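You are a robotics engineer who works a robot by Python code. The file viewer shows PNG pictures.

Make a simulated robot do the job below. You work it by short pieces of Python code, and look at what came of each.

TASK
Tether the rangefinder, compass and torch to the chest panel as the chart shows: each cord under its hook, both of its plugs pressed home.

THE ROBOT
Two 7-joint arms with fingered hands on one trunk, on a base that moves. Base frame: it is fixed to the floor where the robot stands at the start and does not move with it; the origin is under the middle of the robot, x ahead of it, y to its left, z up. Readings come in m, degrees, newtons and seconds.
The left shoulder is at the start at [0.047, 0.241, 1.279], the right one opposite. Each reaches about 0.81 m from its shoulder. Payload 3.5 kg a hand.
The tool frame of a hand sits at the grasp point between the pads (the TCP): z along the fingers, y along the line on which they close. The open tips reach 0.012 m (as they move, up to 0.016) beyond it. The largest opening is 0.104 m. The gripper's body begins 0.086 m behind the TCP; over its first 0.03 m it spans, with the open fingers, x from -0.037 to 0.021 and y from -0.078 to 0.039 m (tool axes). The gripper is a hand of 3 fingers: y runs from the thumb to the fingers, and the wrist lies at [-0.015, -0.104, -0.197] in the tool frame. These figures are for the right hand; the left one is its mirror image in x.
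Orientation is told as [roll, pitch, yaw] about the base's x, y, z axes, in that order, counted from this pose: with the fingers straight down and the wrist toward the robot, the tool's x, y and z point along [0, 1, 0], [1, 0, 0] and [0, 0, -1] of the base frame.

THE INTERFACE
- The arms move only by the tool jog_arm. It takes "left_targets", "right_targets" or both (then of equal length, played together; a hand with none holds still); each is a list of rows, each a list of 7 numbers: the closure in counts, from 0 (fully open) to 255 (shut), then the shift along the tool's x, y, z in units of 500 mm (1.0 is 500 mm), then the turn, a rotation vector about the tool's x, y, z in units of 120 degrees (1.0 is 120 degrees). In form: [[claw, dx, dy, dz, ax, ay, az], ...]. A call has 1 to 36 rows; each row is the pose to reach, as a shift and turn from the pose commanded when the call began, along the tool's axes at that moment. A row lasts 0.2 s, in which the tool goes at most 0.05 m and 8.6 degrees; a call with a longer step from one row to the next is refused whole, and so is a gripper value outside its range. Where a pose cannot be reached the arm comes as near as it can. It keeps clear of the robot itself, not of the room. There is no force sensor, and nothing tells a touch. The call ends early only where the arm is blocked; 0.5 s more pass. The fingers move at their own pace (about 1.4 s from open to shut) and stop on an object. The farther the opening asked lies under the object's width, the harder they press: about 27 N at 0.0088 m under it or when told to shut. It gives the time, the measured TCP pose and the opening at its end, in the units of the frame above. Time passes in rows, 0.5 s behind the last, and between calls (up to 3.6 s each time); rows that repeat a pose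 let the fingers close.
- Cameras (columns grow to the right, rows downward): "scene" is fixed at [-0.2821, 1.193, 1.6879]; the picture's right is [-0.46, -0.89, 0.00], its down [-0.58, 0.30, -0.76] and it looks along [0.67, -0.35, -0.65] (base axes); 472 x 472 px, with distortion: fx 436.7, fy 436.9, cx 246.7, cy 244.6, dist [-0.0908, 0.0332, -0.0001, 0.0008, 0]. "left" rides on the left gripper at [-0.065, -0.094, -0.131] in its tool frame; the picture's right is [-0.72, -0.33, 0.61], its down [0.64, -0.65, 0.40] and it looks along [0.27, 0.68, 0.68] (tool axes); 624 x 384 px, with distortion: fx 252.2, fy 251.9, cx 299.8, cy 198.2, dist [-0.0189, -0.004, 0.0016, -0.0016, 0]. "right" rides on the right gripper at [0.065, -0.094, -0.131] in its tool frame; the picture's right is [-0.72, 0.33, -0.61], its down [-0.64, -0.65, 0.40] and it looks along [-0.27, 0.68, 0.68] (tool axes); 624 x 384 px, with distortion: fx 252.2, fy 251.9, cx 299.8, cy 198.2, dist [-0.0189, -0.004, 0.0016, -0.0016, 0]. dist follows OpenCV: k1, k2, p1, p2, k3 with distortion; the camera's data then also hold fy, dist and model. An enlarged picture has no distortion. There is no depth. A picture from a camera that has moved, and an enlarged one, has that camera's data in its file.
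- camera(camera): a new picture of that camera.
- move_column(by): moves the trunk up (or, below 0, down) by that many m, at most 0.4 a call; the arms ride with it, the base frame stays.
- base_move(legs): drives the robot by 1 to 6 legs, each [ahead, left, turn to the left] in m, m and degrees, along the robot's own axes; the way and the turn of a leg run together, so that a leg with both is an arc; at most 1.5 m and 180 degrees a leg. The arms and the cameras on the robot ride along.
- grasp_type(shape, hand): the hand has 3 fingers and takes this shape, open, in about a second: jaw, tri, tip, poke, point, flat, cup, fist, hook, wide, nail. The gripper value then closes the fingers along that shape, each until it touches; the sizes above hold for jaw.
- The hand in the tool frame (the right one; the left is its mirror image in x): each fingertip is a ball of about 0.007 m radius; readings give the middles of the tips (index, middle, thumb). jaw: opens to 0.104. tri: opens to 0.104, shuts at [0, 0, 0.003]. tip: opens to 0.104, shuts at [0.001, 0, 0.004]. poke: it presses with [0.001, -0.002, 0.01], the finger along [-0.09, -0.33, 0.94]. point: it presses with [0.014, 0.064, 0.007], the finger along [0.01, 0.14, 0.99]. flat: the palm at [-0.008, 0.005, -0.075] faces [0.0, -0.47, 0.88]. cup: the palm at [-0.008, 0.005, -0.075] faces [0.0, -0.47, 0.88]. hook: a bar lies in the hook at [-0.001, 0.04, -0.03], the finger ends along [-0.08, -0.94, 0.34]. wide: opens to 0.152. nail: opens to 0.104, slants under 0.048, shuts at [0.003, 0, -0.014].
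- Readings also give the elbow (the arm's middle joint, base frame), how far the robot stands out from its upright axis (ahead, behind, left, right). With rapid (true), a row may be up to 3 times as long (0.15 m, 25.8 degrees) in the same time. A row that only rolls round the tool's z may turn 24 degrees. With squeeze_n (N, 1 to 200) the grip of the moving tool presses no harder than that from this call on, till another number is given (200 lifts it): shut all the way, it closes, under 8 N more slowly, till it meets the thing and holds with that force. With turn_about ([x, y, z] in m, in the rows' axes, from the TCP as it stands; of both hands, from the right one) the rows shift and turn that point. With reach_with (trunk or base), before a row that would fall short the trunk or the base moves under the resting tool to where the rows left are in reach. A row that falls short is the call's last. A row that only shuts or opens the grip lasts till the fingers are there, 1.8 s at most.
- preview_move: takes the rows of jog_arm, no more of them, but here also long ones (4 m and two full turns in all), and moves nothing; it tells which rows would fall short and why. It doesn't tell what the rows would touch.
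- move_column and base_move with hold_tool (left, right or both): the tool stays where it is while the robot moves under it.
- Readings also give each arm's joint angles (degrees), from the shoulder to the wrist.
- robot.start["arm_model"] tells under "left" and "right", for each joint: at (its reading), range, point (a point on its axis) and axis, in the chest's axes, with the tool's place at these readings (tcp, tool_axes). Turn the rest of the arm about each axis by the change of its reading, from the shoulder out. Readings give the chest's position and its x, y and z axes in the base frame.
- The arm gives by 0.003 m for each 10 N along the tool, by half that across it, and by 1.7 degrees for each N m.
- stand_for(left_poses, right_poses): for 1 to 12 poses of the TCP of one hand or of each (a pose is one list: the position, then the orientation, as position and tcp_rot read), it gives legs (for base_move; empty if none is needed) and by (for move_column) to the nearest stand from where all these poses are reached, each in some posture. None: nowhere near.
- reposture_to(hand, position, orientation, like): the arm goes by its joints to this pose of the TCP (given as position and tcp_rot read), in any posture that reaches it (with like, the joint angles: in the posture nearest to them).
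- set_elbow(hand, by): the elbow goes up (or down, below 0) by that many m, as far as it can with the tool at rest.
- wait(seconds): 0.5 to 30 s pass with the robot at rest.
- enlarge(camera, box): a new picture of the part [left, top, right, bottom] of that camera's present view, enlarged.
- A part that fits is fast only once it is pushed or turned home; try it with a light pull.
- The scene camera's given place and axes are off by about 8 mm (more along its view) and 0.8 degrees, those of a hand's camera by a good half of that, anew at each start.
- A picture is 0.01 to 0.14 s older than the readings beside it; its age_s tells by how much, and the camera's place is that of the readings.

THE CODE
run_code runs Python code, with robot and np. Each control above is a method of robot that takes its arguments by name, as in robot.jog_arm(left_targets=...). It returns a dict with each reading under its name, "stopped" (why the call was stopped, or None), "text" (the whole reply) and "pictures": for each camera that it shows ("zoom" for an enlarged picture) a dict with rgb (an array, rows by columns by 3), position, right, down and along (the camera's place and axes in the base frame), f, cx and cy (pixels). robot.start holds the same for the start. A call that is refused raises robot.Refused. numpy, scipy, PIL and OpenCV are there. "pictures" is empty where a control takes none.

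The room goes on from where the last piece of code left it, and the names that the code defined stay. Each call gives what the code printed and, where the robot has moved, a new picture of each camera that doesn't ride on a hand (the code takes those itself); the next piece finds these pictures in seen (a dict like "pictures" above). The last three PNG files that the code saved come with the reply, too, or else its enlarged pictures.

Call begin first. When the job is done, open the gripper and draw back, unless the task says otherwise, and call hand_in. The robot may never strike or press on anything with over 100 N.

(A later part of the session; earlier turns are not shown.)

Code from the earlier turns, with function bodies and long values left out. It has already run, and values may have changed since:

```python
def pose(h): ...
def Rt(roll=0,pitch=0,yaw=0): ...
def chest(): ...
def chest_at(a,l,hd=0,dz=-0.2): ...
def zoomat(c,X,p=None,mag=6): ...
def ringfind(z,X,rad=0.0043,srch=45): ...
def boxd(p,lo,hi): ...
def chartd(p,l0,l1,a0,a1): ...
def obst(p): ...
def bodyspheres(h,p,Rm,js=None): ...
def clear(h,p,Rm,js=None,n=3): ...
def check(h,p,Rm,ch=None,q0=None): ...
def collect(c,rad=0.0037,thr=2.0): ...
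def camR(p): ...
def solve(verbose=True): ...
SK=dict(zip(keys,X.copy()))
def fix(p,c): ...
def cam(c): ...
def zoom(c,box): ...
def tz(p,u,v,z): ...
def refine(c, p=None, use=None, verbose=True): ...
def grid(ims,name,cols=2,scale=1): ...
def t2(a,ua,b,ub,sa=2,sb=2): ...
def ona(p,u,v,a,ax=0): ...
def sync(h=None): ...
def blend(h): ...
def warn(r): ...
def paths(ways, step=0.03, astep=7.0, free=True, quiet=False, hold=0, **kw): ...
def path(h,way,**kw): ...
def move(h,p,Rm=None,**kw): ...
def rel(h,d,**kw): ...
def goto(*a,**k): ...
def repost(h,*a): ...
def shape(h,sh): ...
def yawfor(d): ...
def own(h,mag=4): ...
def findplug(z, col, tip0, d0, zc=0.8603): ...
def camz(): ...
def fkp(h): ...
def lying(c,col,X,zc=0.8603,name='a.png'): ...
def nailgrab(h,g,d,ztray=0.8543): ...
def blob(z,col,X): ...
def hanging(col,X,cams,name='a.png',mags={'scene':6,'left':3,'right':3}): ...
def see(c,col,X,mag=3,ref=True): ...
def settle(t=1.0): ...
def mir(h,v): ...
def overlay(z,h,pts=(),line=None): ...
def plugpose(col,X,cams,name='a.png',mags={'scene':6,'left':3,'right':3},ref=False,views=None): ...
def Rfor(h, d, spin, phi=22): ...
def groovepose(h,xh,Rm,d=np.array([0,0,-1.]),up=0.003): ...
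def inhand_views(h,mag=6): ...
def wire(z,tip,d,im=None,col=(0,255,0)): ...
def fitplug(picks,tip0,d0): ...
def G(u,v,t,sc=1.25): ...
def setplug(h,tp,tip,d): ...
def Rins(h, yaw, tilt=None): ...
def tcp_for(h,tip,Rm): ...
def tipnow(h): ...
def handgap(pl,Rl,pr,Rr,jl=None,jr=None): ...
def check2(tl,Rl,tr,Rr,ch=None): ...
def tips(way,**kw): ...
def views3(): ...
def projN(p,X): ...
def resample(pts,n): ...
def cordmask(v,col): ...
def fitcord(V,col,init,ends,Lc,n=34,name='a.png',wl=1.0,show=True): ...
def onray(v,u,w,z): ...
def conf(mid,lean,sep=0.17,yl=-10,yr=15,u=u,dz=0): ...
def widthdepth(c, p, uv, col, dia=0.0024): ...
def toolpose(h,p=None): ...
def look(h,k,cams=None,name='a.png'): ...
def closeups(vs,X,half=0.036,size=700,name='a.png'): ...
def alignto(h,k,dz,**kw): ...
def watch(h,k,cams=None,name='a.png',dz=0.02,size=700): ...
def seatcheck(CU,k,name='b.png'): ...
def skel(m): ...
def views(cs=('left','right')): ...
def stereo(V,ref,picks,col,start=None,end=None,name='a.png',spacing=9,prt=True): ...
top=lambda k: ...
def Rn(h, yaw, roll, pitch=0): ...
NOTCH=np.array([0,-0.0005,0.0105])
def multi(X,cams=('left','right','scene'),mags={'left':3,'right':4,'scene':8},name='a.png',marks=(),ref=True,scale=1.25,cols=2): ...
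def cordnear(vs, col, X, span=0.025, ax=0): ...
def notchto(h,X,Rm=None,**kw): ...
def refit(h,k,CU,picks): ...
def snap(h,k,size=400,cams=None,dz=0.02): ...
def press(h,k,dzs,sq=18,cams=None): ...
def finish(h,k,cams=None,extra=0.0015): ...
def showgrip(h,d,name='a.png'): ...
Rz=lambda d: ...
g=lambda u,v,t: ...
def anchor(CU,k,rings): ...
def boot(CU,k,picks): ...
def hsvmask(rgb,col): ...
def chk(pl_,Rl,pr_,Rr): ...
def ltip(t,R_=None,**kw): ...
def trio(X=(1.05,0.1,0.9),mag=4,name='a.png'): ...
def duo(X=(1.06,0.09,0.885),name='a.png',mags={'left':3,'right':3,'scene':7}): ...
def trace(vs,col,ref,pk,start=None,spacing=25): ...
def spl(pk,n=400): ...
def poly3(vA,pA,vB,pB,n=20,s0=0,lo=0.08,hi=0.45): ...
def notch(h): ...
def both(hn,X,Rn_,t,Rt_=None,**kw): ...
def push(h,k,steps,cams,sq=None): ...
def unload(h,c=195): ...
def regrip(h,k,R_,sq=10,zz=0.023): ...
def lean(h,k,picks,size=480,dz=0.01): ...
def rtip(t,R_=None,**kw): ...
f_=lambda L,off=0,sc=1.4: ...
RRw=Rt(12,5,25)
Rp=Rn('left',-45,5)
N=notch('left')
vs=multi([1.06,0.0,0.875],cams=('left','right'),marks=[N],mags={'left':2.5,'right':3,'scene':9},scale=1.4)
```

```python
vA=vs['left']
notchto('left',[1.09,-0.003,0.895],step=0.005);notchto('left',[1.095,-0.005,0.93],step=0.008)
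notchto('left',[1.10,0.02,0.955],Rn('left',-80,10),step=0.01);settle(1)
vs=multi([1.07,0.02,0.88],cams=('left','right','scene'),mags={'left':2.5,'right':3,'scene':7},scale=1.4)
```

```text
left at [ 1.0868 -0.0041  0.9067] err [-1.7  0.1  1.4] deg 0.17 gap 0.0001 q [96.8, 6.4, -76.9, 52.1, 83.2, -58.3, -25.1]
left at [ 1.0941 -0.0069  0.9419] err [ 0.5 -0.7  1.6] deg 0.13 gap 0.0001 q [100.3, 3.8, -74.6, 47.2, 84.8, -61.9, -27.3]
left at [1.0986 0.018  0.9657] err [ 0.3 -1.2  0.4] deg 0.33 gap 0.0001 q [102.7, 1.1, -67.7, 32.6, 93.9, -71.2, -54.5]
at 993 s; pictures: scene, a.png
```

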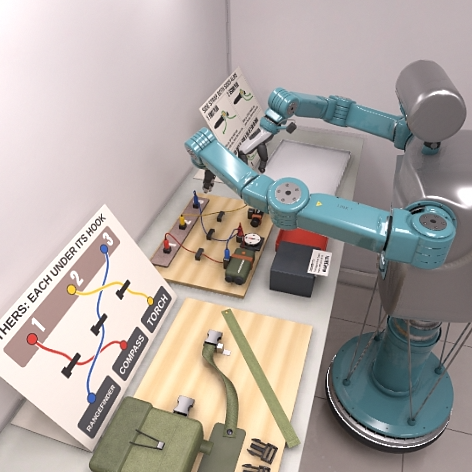

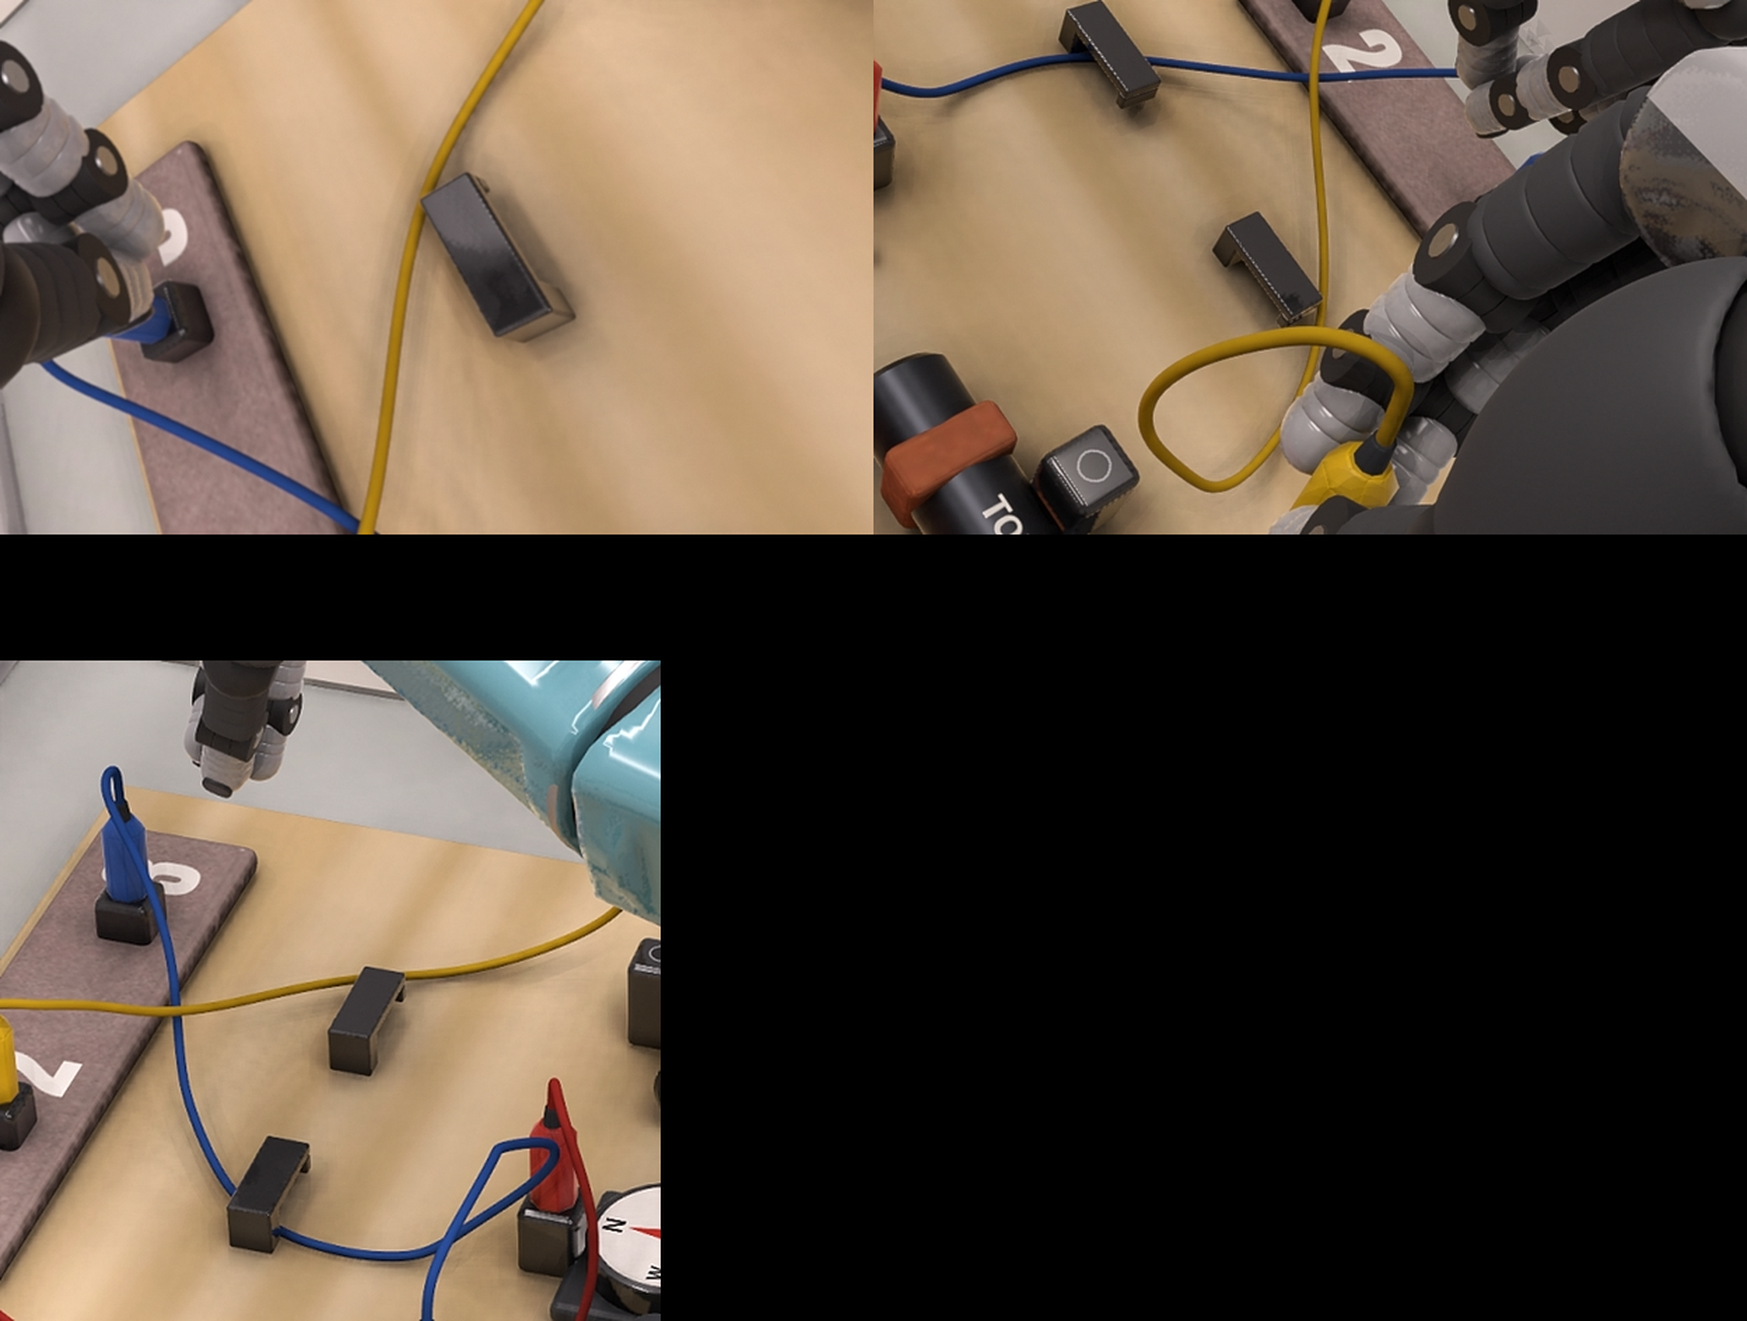

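```python
sc_=[(u/1.4,(v-661)/1.4) for u,v in [(0,1002),(80,1005),(175,1011),(250,999),(320,985),(400,976),(460,971),(520,957),(575,936),(620,910)]]
Xc=poly3(vs['right'],f_([(1318,40),(1314,80),(1318,150),(1322,220),(1323,290),(1318,340),(1308,390)],874),vs['scene'],sc_,s0=0.03,n=16,lo=0.15,hi=0.5)
Xc2=poly3(vs['left'],f_([(368,530),(380,460),(392,360),(405,280),(420,205),(450,135),(490,70),(535,3)]),vs['scene'],sc_,s0=0.05,n=14,lo=0.1,hi=0.4)
```

```text
[[ 1.1059  0.0802  0.9077  0.03  ]
 [ 1.1014  0.0743  0.9045  0.0381]
 [ 1.0976  0.0681  0.9015  0.046 ]
 [ 1.0944  0.0617  0.8984  0.0538]
 [ 1.0914  0.0551  0.8955  0.0616]
 [ 1.0885  0.0485  0.8926  0.0693]
 [ 1.085   0.0418  0.8902  0.0772]
 [ 1.0816  0.0353  0.8877  0.085 ]
 [ 1.0782  0.0288  0.8852  0.0927]
 [ 1.0747  0.0224  0.8827  0.1004]
 [ 1.0712  0.0162  0.8801  0.108 ]
 [ 1.0671  0.0101  0.8778  0.1157]
 [ 1.0628  0.0043  0.8755  0.1233]
 [ 1.0581 -0.0012  0.8733  0.1308]
 [ 1.0532 -0.0064  0.8712  0.1383]
 [ 1.0481 -0.0114  0.8691  0.1458]]
[[ 1.0982  0.0709  0.9031  0.05  ]
 [ 1.0945  0.064   0.8999  0.0585]
 [ 1.091   0.0565  0.8966  0.0674]
 [ 1.0875  0.0484  0.8932  0.0768]
 [ 1.0835  0.0401  0.89    0.0866]
 [ 1.0789  0.0315  0.8868  0.0968]
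 [ 1.0741  0.0224  0.8831  0.1077]
 [ 1.0692  0.0127  0.8788  0.1195]
 [ 1.0629  0.0036  0.875   0.1312]
 [ 1.055  -0.0043  0.8721  0.1428]
 [ 1.0462 -0.011   0.87    0.154 ]
 [ 1.0366 -0.016   0.8702  0.1648]
 [ 1.0268 -0.0193  0.8727  0.1754]
 [ 1.0173 -0.0217  0.8767  0.1861]]
at 993 s; pictures: none, as the robot has not moved
```

```python
Rp=Rn('left',-42,8)
chk(np.array([1.084,0.040,0.872])-Rp@NOTCH,Rp,pose('right')[0],pose('right')[1])
notchto('left',[1.084,0.040,0.93],Rp,step=0.01);notchto('left',[1.084,0.040,0.90],Rp,step=0.006);settle(0.5)
N=notch('left');print(N)
vs=multi(N,cams=('left','right'),marks=[N,N-[0,0,0.01]],mags={'left':4,'right':5,'scene':9},scale=1.4)
```

```text
L 0.0 [ 96.  15. -82.  68.  66. -58.  13.] [(0.038, 'mid', 'board'), (0.049, 'thumb', 'board')] 
R 0.0 [ 98.  31. -67.  97.  76. -79.  42.] [(0.109, 'mid', 'torch'), (0.126, 'thumb', 'torch')] gap (0.069, 'flange', 'knuck')
left at [1.0828 0.0373 0.9391] err [-0.6 -1.3 -1.3] deg 0.25 gap 0.0001 q [102.4, 14.8, -81.6, 68.0, 71.3, -62.4, 12.1]
left at [1.0841 0.0381 0.9102] err [ 0.7 -0.4 -0.2] deg 0.22 gap 0.0001 q [99.7, 14.9, -83.8, 67.9, 69.6, -59.4, 12.6]
[1.0846 0.0395 0.8996]
at 996 s; pictures: scene, a.png
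```

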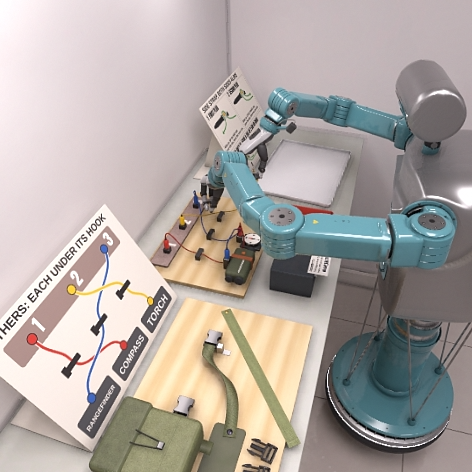

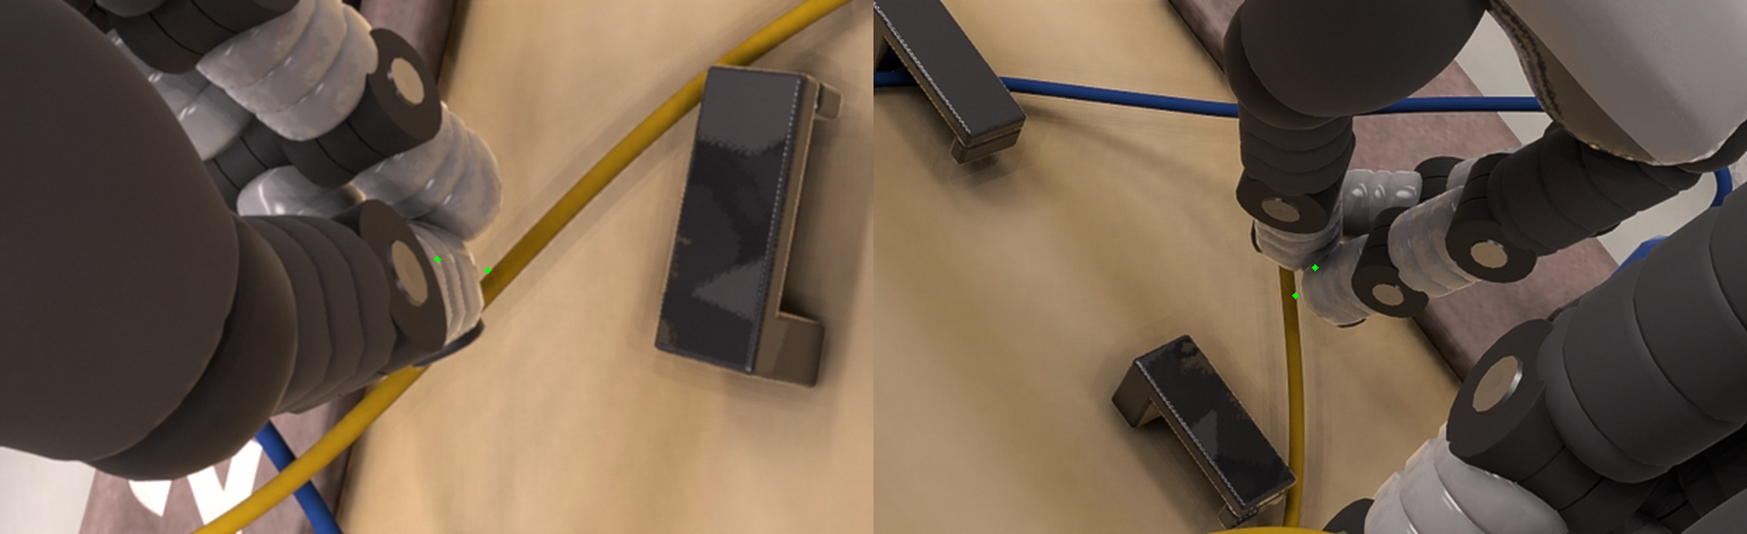

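```python
notchto('left',[1.0835,0.043,0.897],Rp,step=0.004);notchto('left',[1.0845,0.044,0.882],Rp,step=0.004);notchto('left',[1.0855,0.045,0.8732],Rp,step=0.003);settle(0.5)
N=notch('left');print(N)
vs=multi([1.07,0.025,0.875],cams=('left','right'),marks=[N],mags={'left':3,'right':5,'scene':9},scale=1.4)
```

```text
left at [1.0819 0.0421 0.9088] err [-1.   0.6  1.4] deg 0.22 gap 0.0001 q [99.4, 15.5, -83.9, 68.6, 69.3, -59.2, 12.9]
left at [1.083  0.0421 0.892 ] err [-0.9 -0.5 -0.4] deg 0.28 gap 0.0001 q [97.8, 15.4, -84.2, 68.1, 68.3, -57.9, 12.7]
left at [1.0869 0.044  0.8826] err [ 2.   0.4 -1. ] deg 0.22 gap 0.0001 q [96.9, 15.3, -84.3, 67.2, 67.9, -56.9, 12.1]
[1.0874 0.0453 0.8724]
at 1000 s; pictures: scene, a.png
```

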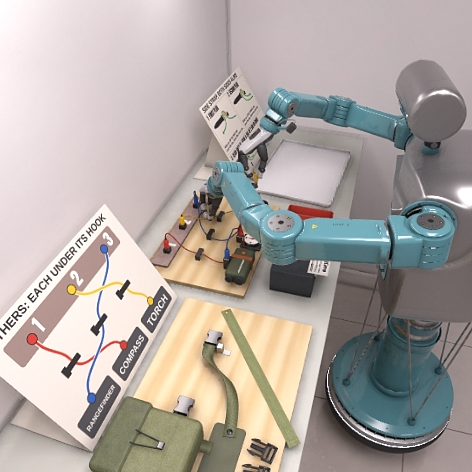

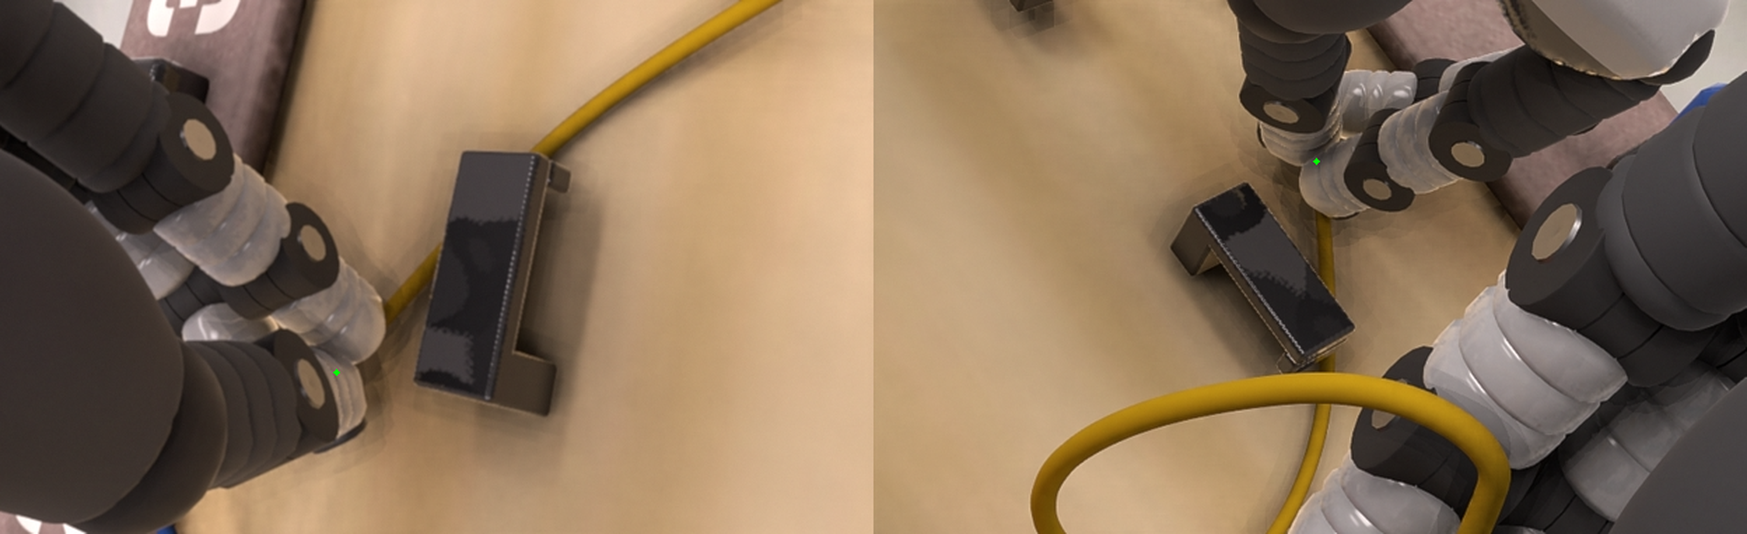

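```python
for yw,X in ((-42,[1.0855,0.045,0.8725]),(-70,[1.085,0.055,0.8725])):
  Rl=Rn('left',yw,8)
  for tr,Rr in (([0.955,0.0,0.96],RRw),([0.95,0.02,0.955],Rt(15,5,40)),([0.94,0.04,0.955],Rt(20,5,40)),([0.96,0.04,0.955],Rt(25,-5,45))):
    chk(np.array(X)-Rl@NOTCH,Rl,tcp_for('right',tr,Rr),Rr)
  print()
```

```text
L 0.0 [ 97.  15. -84.  68.  68. -57.  13.] [(0.039, 'mid', 'board'), (0.049, 'thumb', 'board')] 
R 0.0 [ 99.  23. -69.  95.  73. -79.  49.] [(0.106, 'mid', 'torch'), (0.124, 'thumb', 'torch')] gap (0.022, 'flange', 'knuck')
L 0.0 [ 97.  15. -84.  68.  68. -57.  13.] [(0.039, 'mid', 'board'), (0.049, 'thumb', 'board')] 
R 0.0 [ 97.  20. -67.  89.  81. -76.  31.] [(0.099, 'mid', 'torch'), (0.119, 'thumb', 'torch')] gap (-0.004, 'flange', 'knuck')
L 0.0 [ 97.  15. -84.  68.  68. -57.  13.] [(0.039, 'mid', 'board'), (0.049, 'thumb', 'board')] 
R 0.0 [ 95.  19. -66.  88.  83. -74.  32.] [(0.096, 'mid', 'torch'), (0.113, 'mid', 'comp')] gap (-0.012, 'flange', 'knuck')
L 0.0 [ 97.  15. -84.  68.  68. -57.  13.] [(0.039, 'mid', 'board'), (0.049, 'thumb', 'board')] 
R 0.0 [ 90.  23. -62.  87.  88. -65.  20.] [(0.103, 'mid', 'torch'), (0.111, 'thumb', 'torch')] gap (-0.005, 'flange', 'knuck')

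L 0.0 [ 94.  15. -78.  56.  91. -58. -35.] [(0.039, 'mid', 'board'), (0.049, 'thumb', 'board')] 
R 0.0 [ 99.  23. -69.  95.  73. -79.  49.] [(0.106, 'mid', 'torch'), (0.124, 'thumb', 'torch')] gap (0.059, 'flange', 'knuck')
L 0.0 [ 94.  15. -78.  56.  91. -58. -35.] [(0.039, 'mid', 'board'), (0.049, 'thumb', 'board')] 
R 0.0 [ 97.  20. -67.  89.  81. -76.  31.] [(0.099, 'mid', 'torch'), (0.119, 'thumb', 'torch')] gap (0.035, 'flange', 'knuck')
L 0.0 [ 94.  15. -78.  56.  91. -58. -35.] [(0.039, 'mid', 'board'), (0.049, 'thumb', 'board')] 
R 0.0 [ 95.  19. -66.  88.  83. -74.  32.] [(0.096, 'mid', 'torch'), (0.113, 'mid', 'comp')] gap (0.027, 'flange', 'knuck')
L 0.0 [ 94.  15. -78.  56.  91. -58. -35.] [(0.039, 'mid', 'board'), (0.049, 'thumb', 'board')] 
R 0.0 [ 90.  23. -62.  87.  88. -65.  20.] [(0.103, 'mid', 'torch'), (0.111, 'thumb', 'torch')] gap (0.033, 'flange', 'knuck')
at 1000 s; pictures: none, as the robot has not moved
```

```python
notchto('left',[1.0845,0.046,0.872],Rp,step=0.003,free=False)
both('left',[1.084,0.053,0.872],Rn('left',-70,8),[0.962,-0.015,0.955],Rt(15,5,35),step=0.004,astep=3,free=False)
settle(0.7);N=notch('left');print(N)
vs=multi([1.06,0.025,0.875],cams=('left','right'),marks=[N],mags={'left':2.5,'right':3,'scene':9},scale=1.4)
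```

```text
left at [1.0845 0.0453 0.8835] err [0.6 0.8 1.1] deg 0.32 gap 0.0001 q [96.6, 16.1, -84.3, 68.6, 67.4, -56.6, 13.0]
left at [1.0837 0.0517 0.8832] err [ 1.  -0.4  0.8] deg 0.5 gap 0.0001 q [93.2, 15.2, -75.3, 56.9, 89.2, -59.1, -35.2]
right at [ 0.9661 -0.0074  0.9881] err [-0.2 -0.1  2. ] deg 0.32 gap 0.0061 q [96.2, 24.9, -65.9, 90.3, 80.3, -76.5, 32.5]
[1.0851 0.0527 0.873 ]
at 1003 s; pictures: scene, a.png
```

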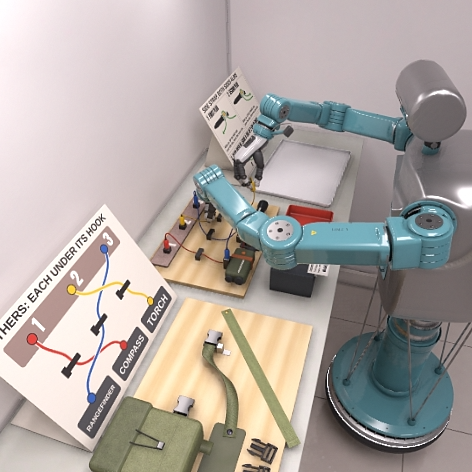

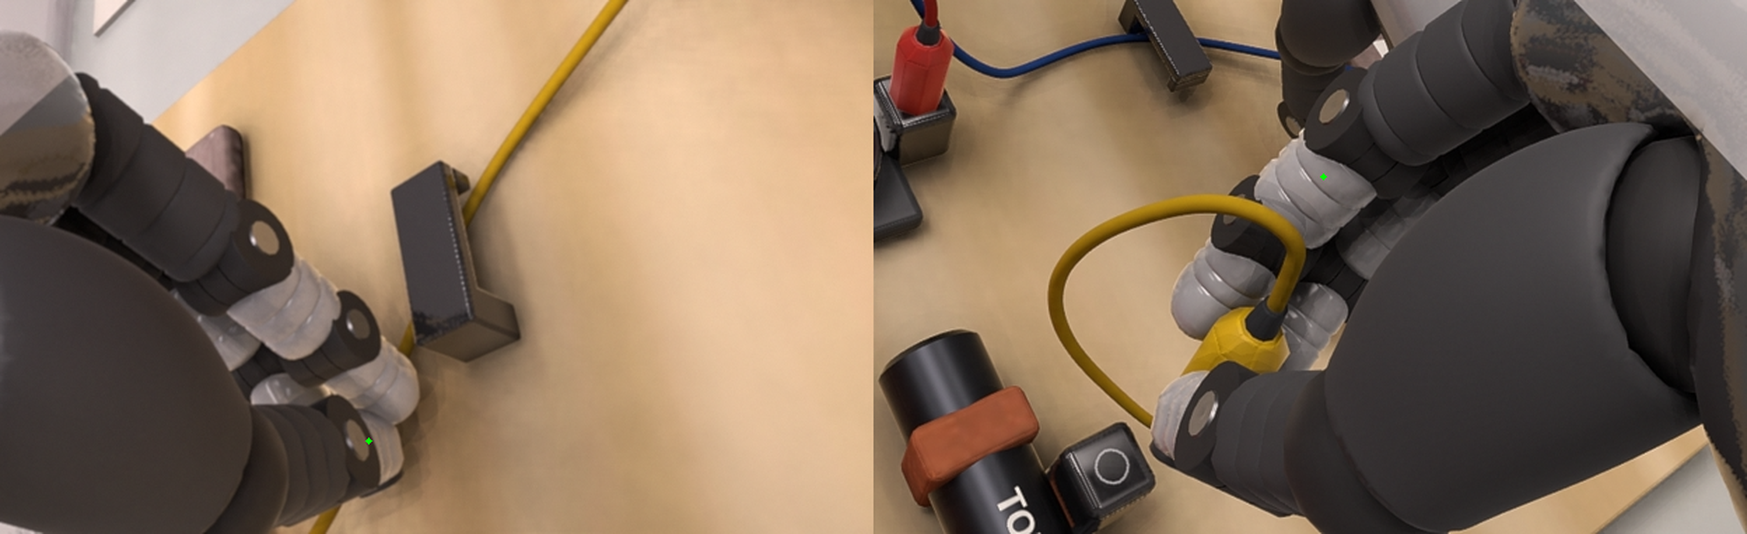

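```python
Rl=Rn('left',-82,8);Rr=Rt(22,0,42)
chk(np.array([1.083,0.062,0.872])-Rl@NOTCH,Rl,tcp_for('right',[0.955,0.04,0.955],Rr),Rr)
both('left',[1.083,0.062,0.872],Rl,[0.955,0.04,0.955],Rr,step=0.004,astep=3,free=False)
settle(0.7);N=notch('left');print(N)
vs=multi([1.05,0.025,0.875],cams=('left','right'),marks=[N],mags={'left':2,'right':2,'scene':9},scale=1.4)
```

```text
L 0.0 [ 93.  13. -72.  48.  97. -66. -55.] [(0.038, 'mid', 'board'), (0.049, 'thumb', 'board')] 
R 0.0 [ 92.  21. -64.  87.  84. -70.  27.] [(0.101, 'mid', 'torch'), (0.115, 'thumb', 'torch')] gap (0.044, 'flange', 'knuck')
left at [1.0797 0.0616 0.8829] err [-1.9  0.3  0.5] deg 0.41 gap 0.0001 q [92.7, 13.2, -71.3, 49.0, 95.8, -65.8, -54.4]
right at [0.9606 0.0434 0.9894] err [ 1.8 -0.   2.5] deg 0.45 gap 0.0061 q [92.2, 20.2, -62.8, 86.6, 83.7, -70.5, 26.3]
[1.0811 0.0622 0.8724]
at 1007 s; pictures: scene, a.png
```

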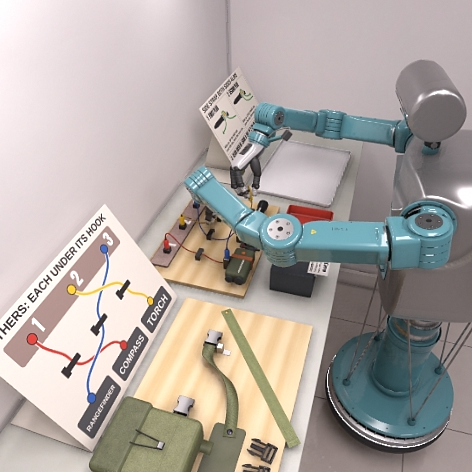

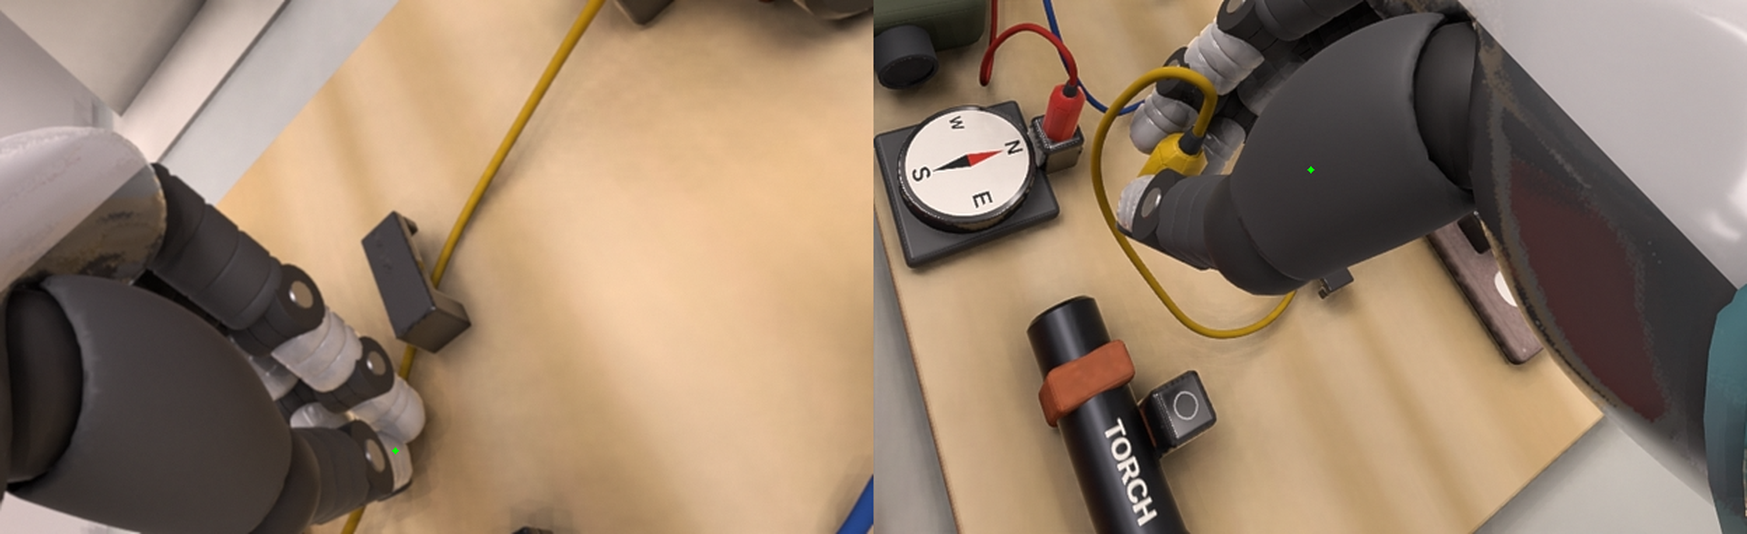

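```python
notchto('left',[1.086,0.060,0.892],step=0.003);notchto('left',[1.092,0.062,0.95],step=0.008)
move('left',[1.08,0.16,1.02],Rt(-10,15,-65),step=0.015);settle(1)
vs=multi([1.04,0.04,0.885],cams=('left','right','scene'),mags={'left':2,'right':2,'scene':6},scale=1.4)
```

```text
left at [1.0841 0.06   0.9035] err [-0.5  0.7  1.1] deg 0.41 gap 0.0001 q [94.7, 12.2, -70.4, 47.3, 96.0, -67.7, -54.2]
left at [1.0897 0.0611 0.9594] err [-0.9 -0.2 -1. ] deg 0.31 gap 0.0001 q [101.4, 9.5, -70.1, 41.0, 98.9, -72.8, -55.2]
!! left hand out of reach, approached as far as the arm can: row 5 (row 5: the arm is stretched; short by 0.014 m and 4.0 degrees)
left at [1.0845 0.1127 0.9908] err [  4.5 -47.3 -29.2] deg 15.09 gap 0.0001 q [110.2, -1.1, -67.7, 9.8, 96.3, -87.2, -59.0]
at 1013 s; pictures: scene, a.png
```

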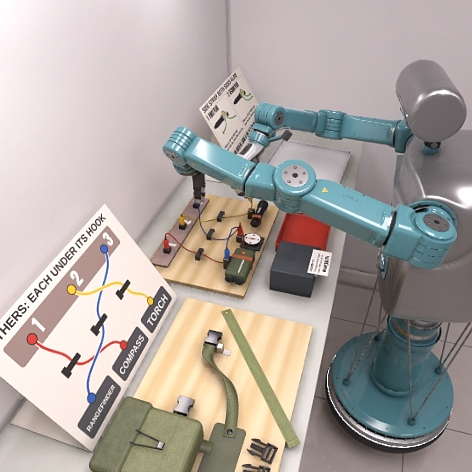

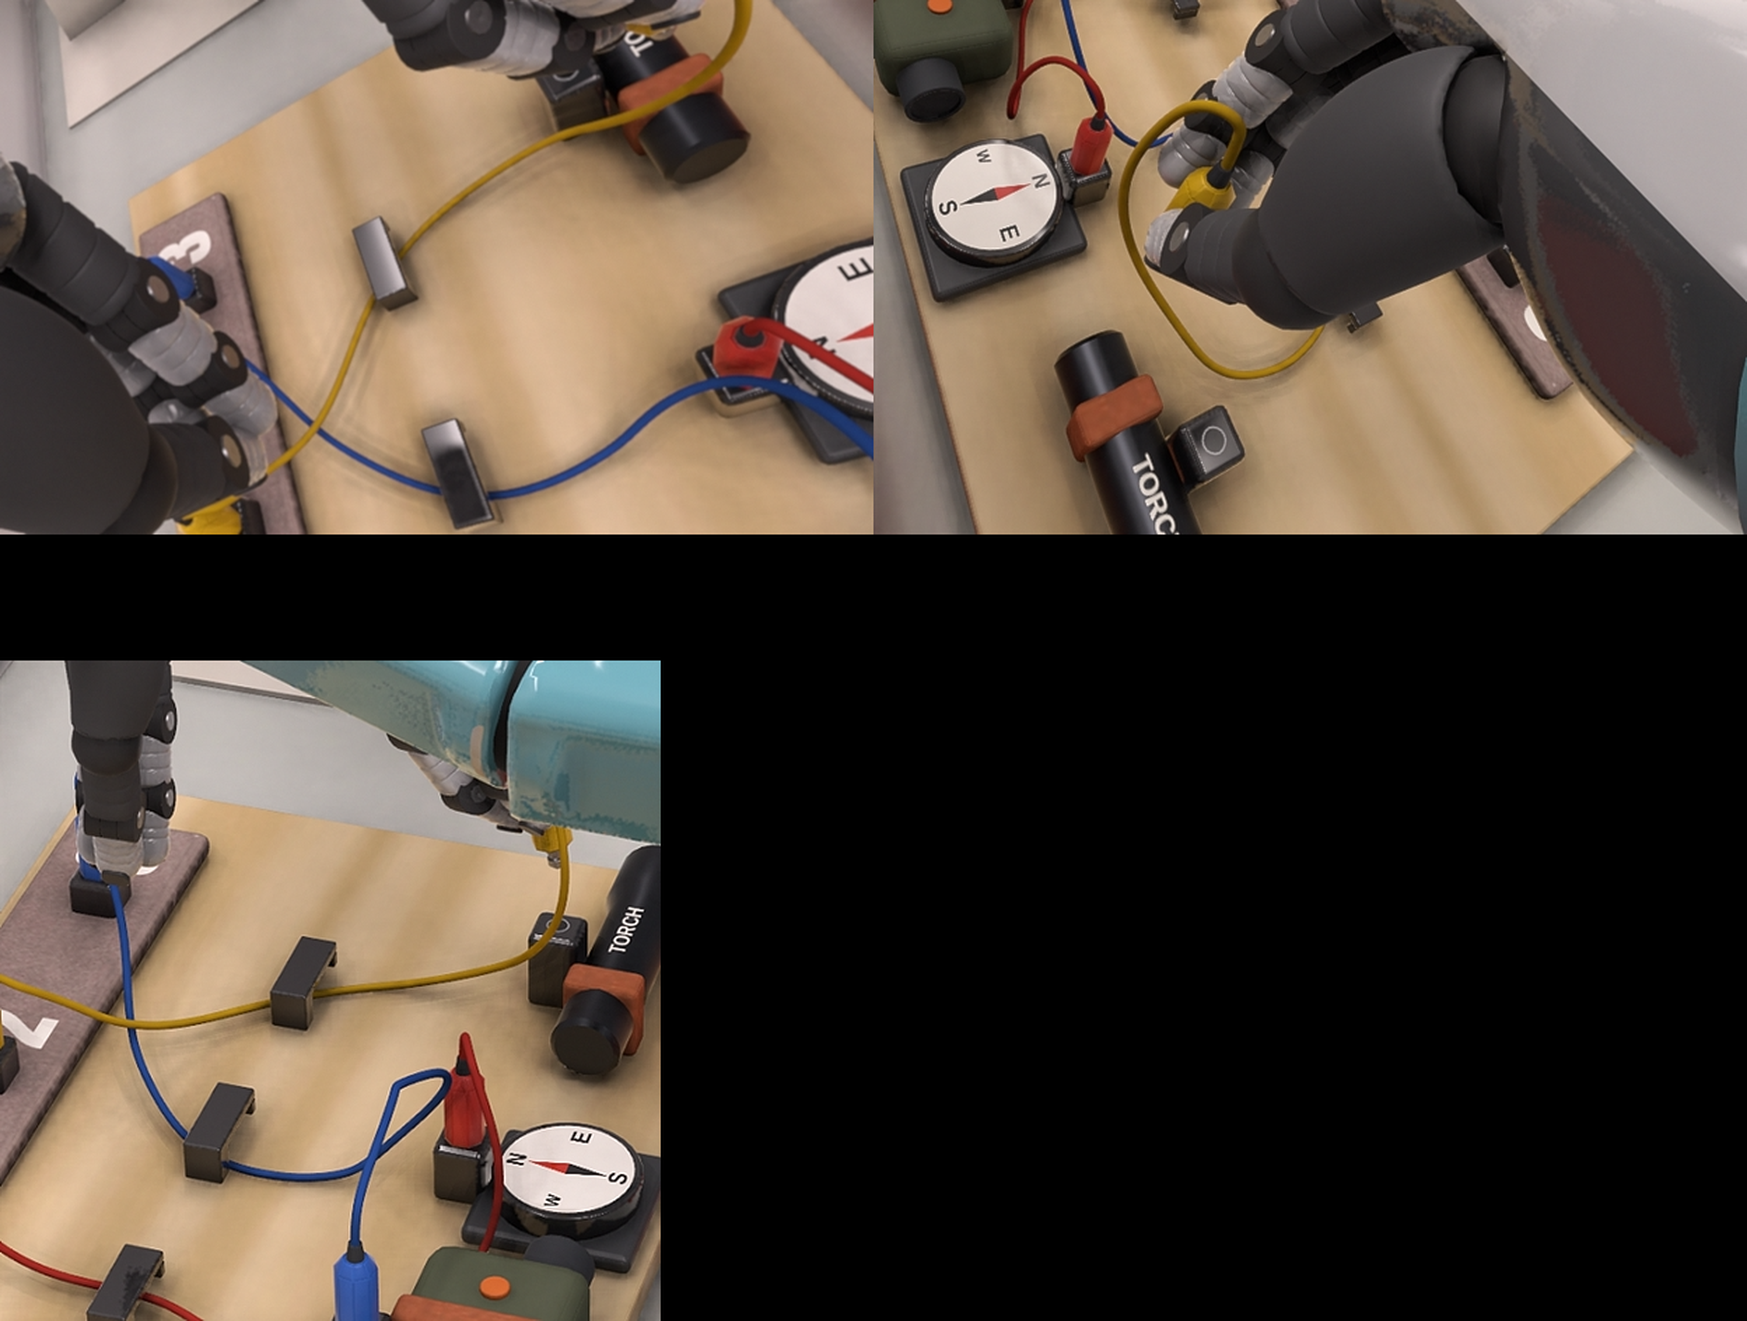

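```python
sync()
path('left',[([1.04,0.18,1.03],Rt(-10,5,-50)),([1.02,0.27,1.04],Rt(-10,15,-35))],step=0.02)
rtip([0.965,0.075,0.98],Rt(20,0,25),step=0.006,astep=3);rtip([0.99,0.075,0.955],Rt(20,0,5),step=0.006,astep=3);settle(0.7)
vs=multi([1.02,0.04,0.9],cams=('left','right','scene'),mags={'left':2,'right':2,'scene':6},scale=1.4)
```

```text
left at [1.0183 0.2699 1.0392] err [-1.7 -0.1 -0.8] deg 0.83 gap 0.0001 q [109.4, 39.5, -71.5, 64.5, 96.4, -91.8, -1.5]
right at [0.9681 0.0782 1.0109] err [-1.1  0.  -1. ] deg 0.24 gap 0.0053 q [98.4, 15.3, -67.8, 89.6, 70.3, -72.3, 53.0]
right at [0.9935 0.0756 0.9859] err [-1.5 -1.  -1. ] deg 0.14 gap 0.0053 q [97.7, 12.7, -71.8, 90.2, 56.2, -77.2, 75.5]
at 1020 s; pictures: scene, a.png
```

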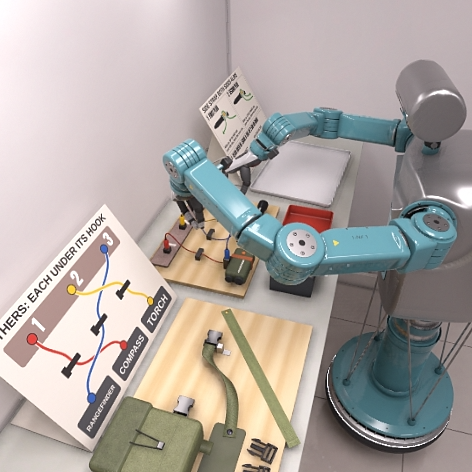

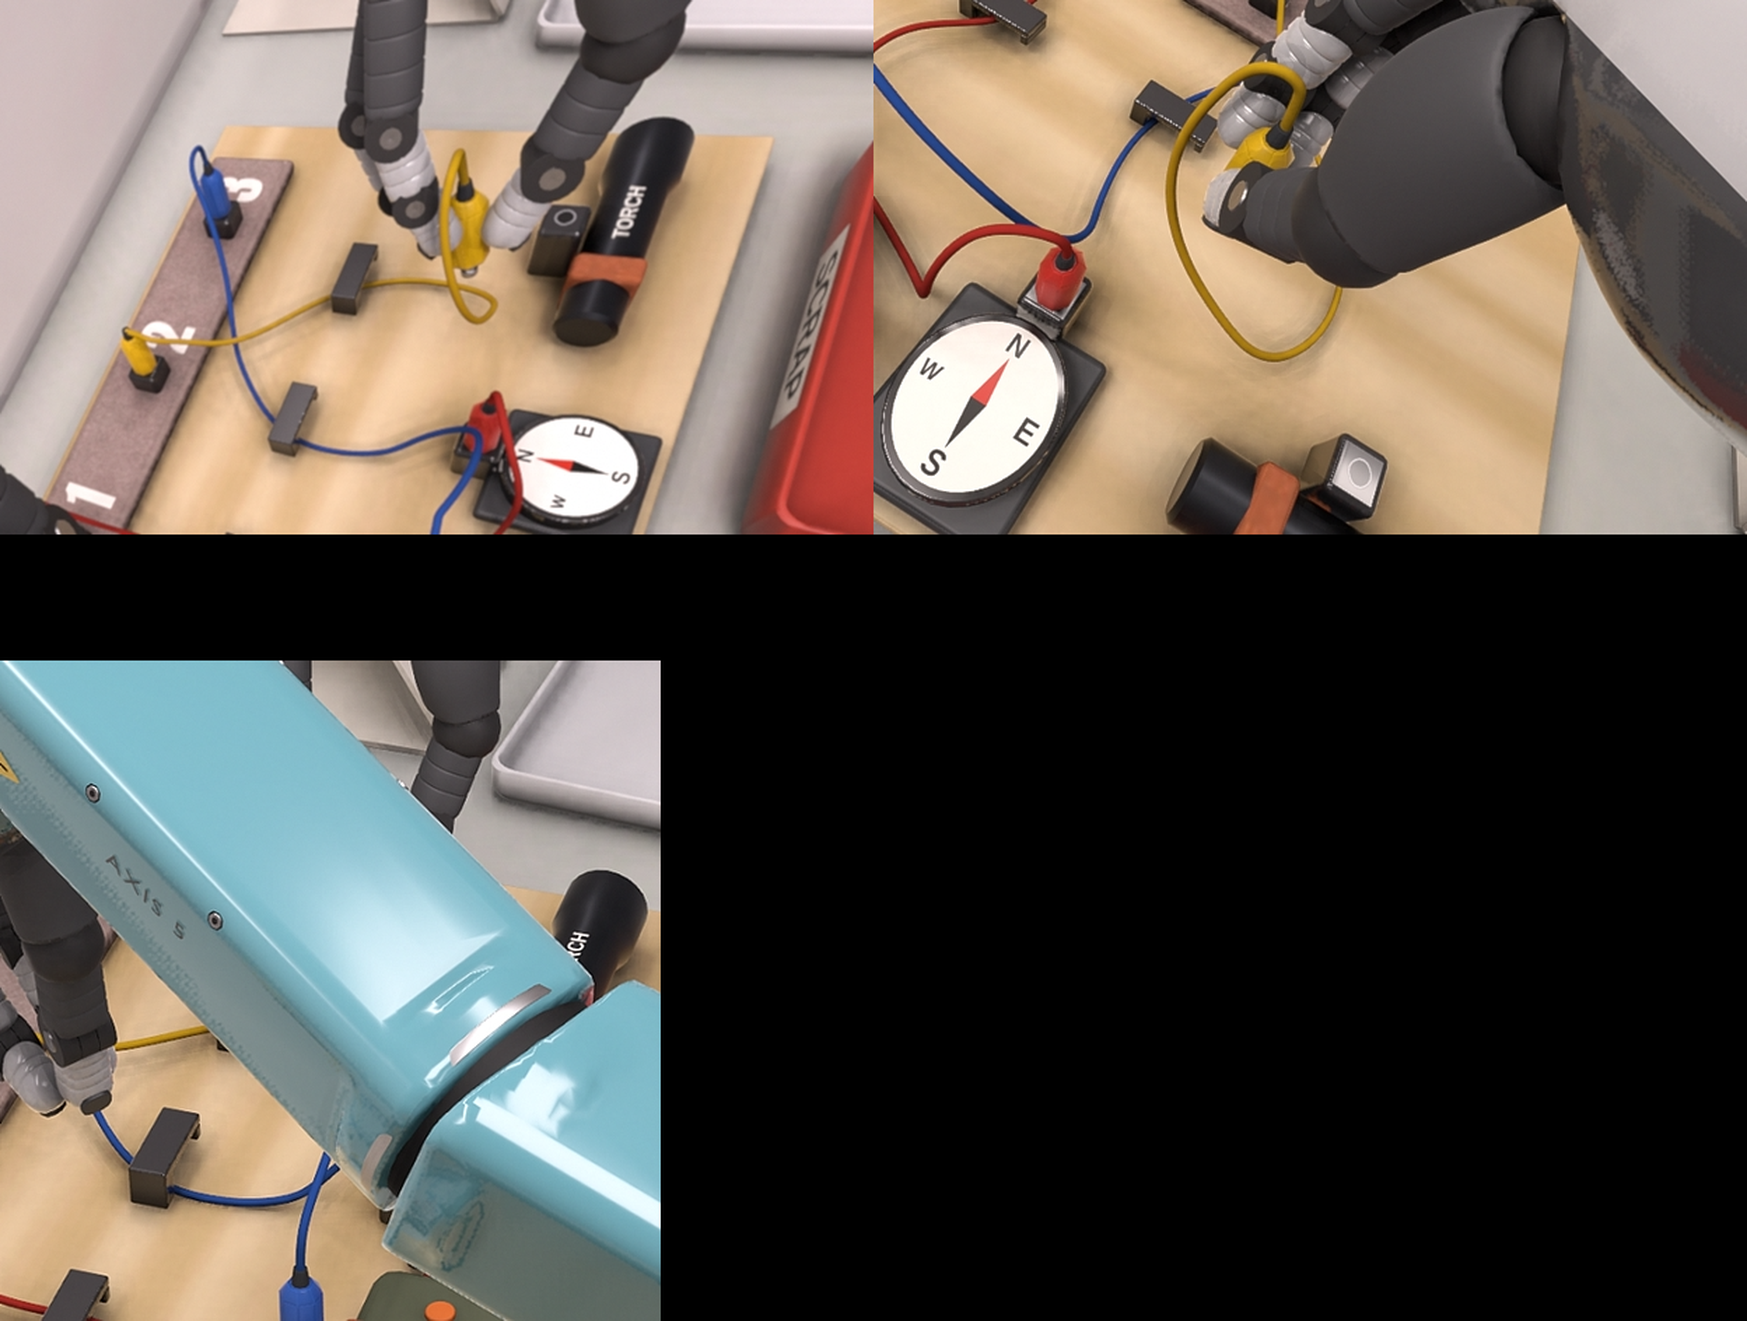

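```python
RR_=Rins('right',8)
chk(np.array([1.03,0.21,1.0]),Rt(-10,10,-45),tcp_for('right',SK['to']-[0,0,0.01],RR_),RR_)
rtip([0.985,0.03,0.945],RR_,step=0.006,astep=3);rtip(SK['to']+[0,0,0.03],RR_,step=0.006,astep=3)
move('left',[1.03,0.21,1.0],Rt(-10,10,-45),step=0.015)
alignto('right','to',0.009,step=0.005);settle(1)
vs=multi([1.02,0.02,0.9],cams=('left','right'),mags={'left':2,'right':2,'scene':6},scale=1.4,name='b.png')
CU=watch('right','to',cams=('left','scene','right'),size=600)
```

```text
L 0.0 [104.  35. -71.  66.  97. -84.  -8.] [(0.136, 'thumb', 'rfd'), (0.137, 'mid', 'rfd')] 
R 0.0 [ 87.  32. -75. 112.  44. -69.  79.] [(0.043, 'mid', 'torch'), (0.046, 'thumb', 'torch')] gap (0.201, 'knuck', 'knuck')
right at [0.9854 0.0325 0.9775] err [-0.4  1.5  0.2] deg 0.2 gap 0.0053 q [94.4, 24.0, -72.8, 104.4, 49.9, -72.5, 77.3]
right at [ 0.9705 -0.0029  0.9621] err [ 0.8 -0.6 -0. ] deg 0.2 gap 0.0053 q [91.4, 31.4, -72.2, 111.9, 49.3, -71.9, 77.4]
left at [1.0299 0.2105 0.9987] err [-0.1  0.5 -1.3] deg 0.36 gap 0.0001 q [104.5, 35.2, -71.8, 66.7, 97.5, -83.5, -7.6]
right at [ 0.9692 -0.0017  0.941 ] err [-0.6  0.6 -0.1] deg 0.33 gap 0.0053 q [88.7, 31.4, -73.3, 112.0, 46.2, -70.3, 78.0]
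at 1028 s; pictures: scene, b.png, a.png
```

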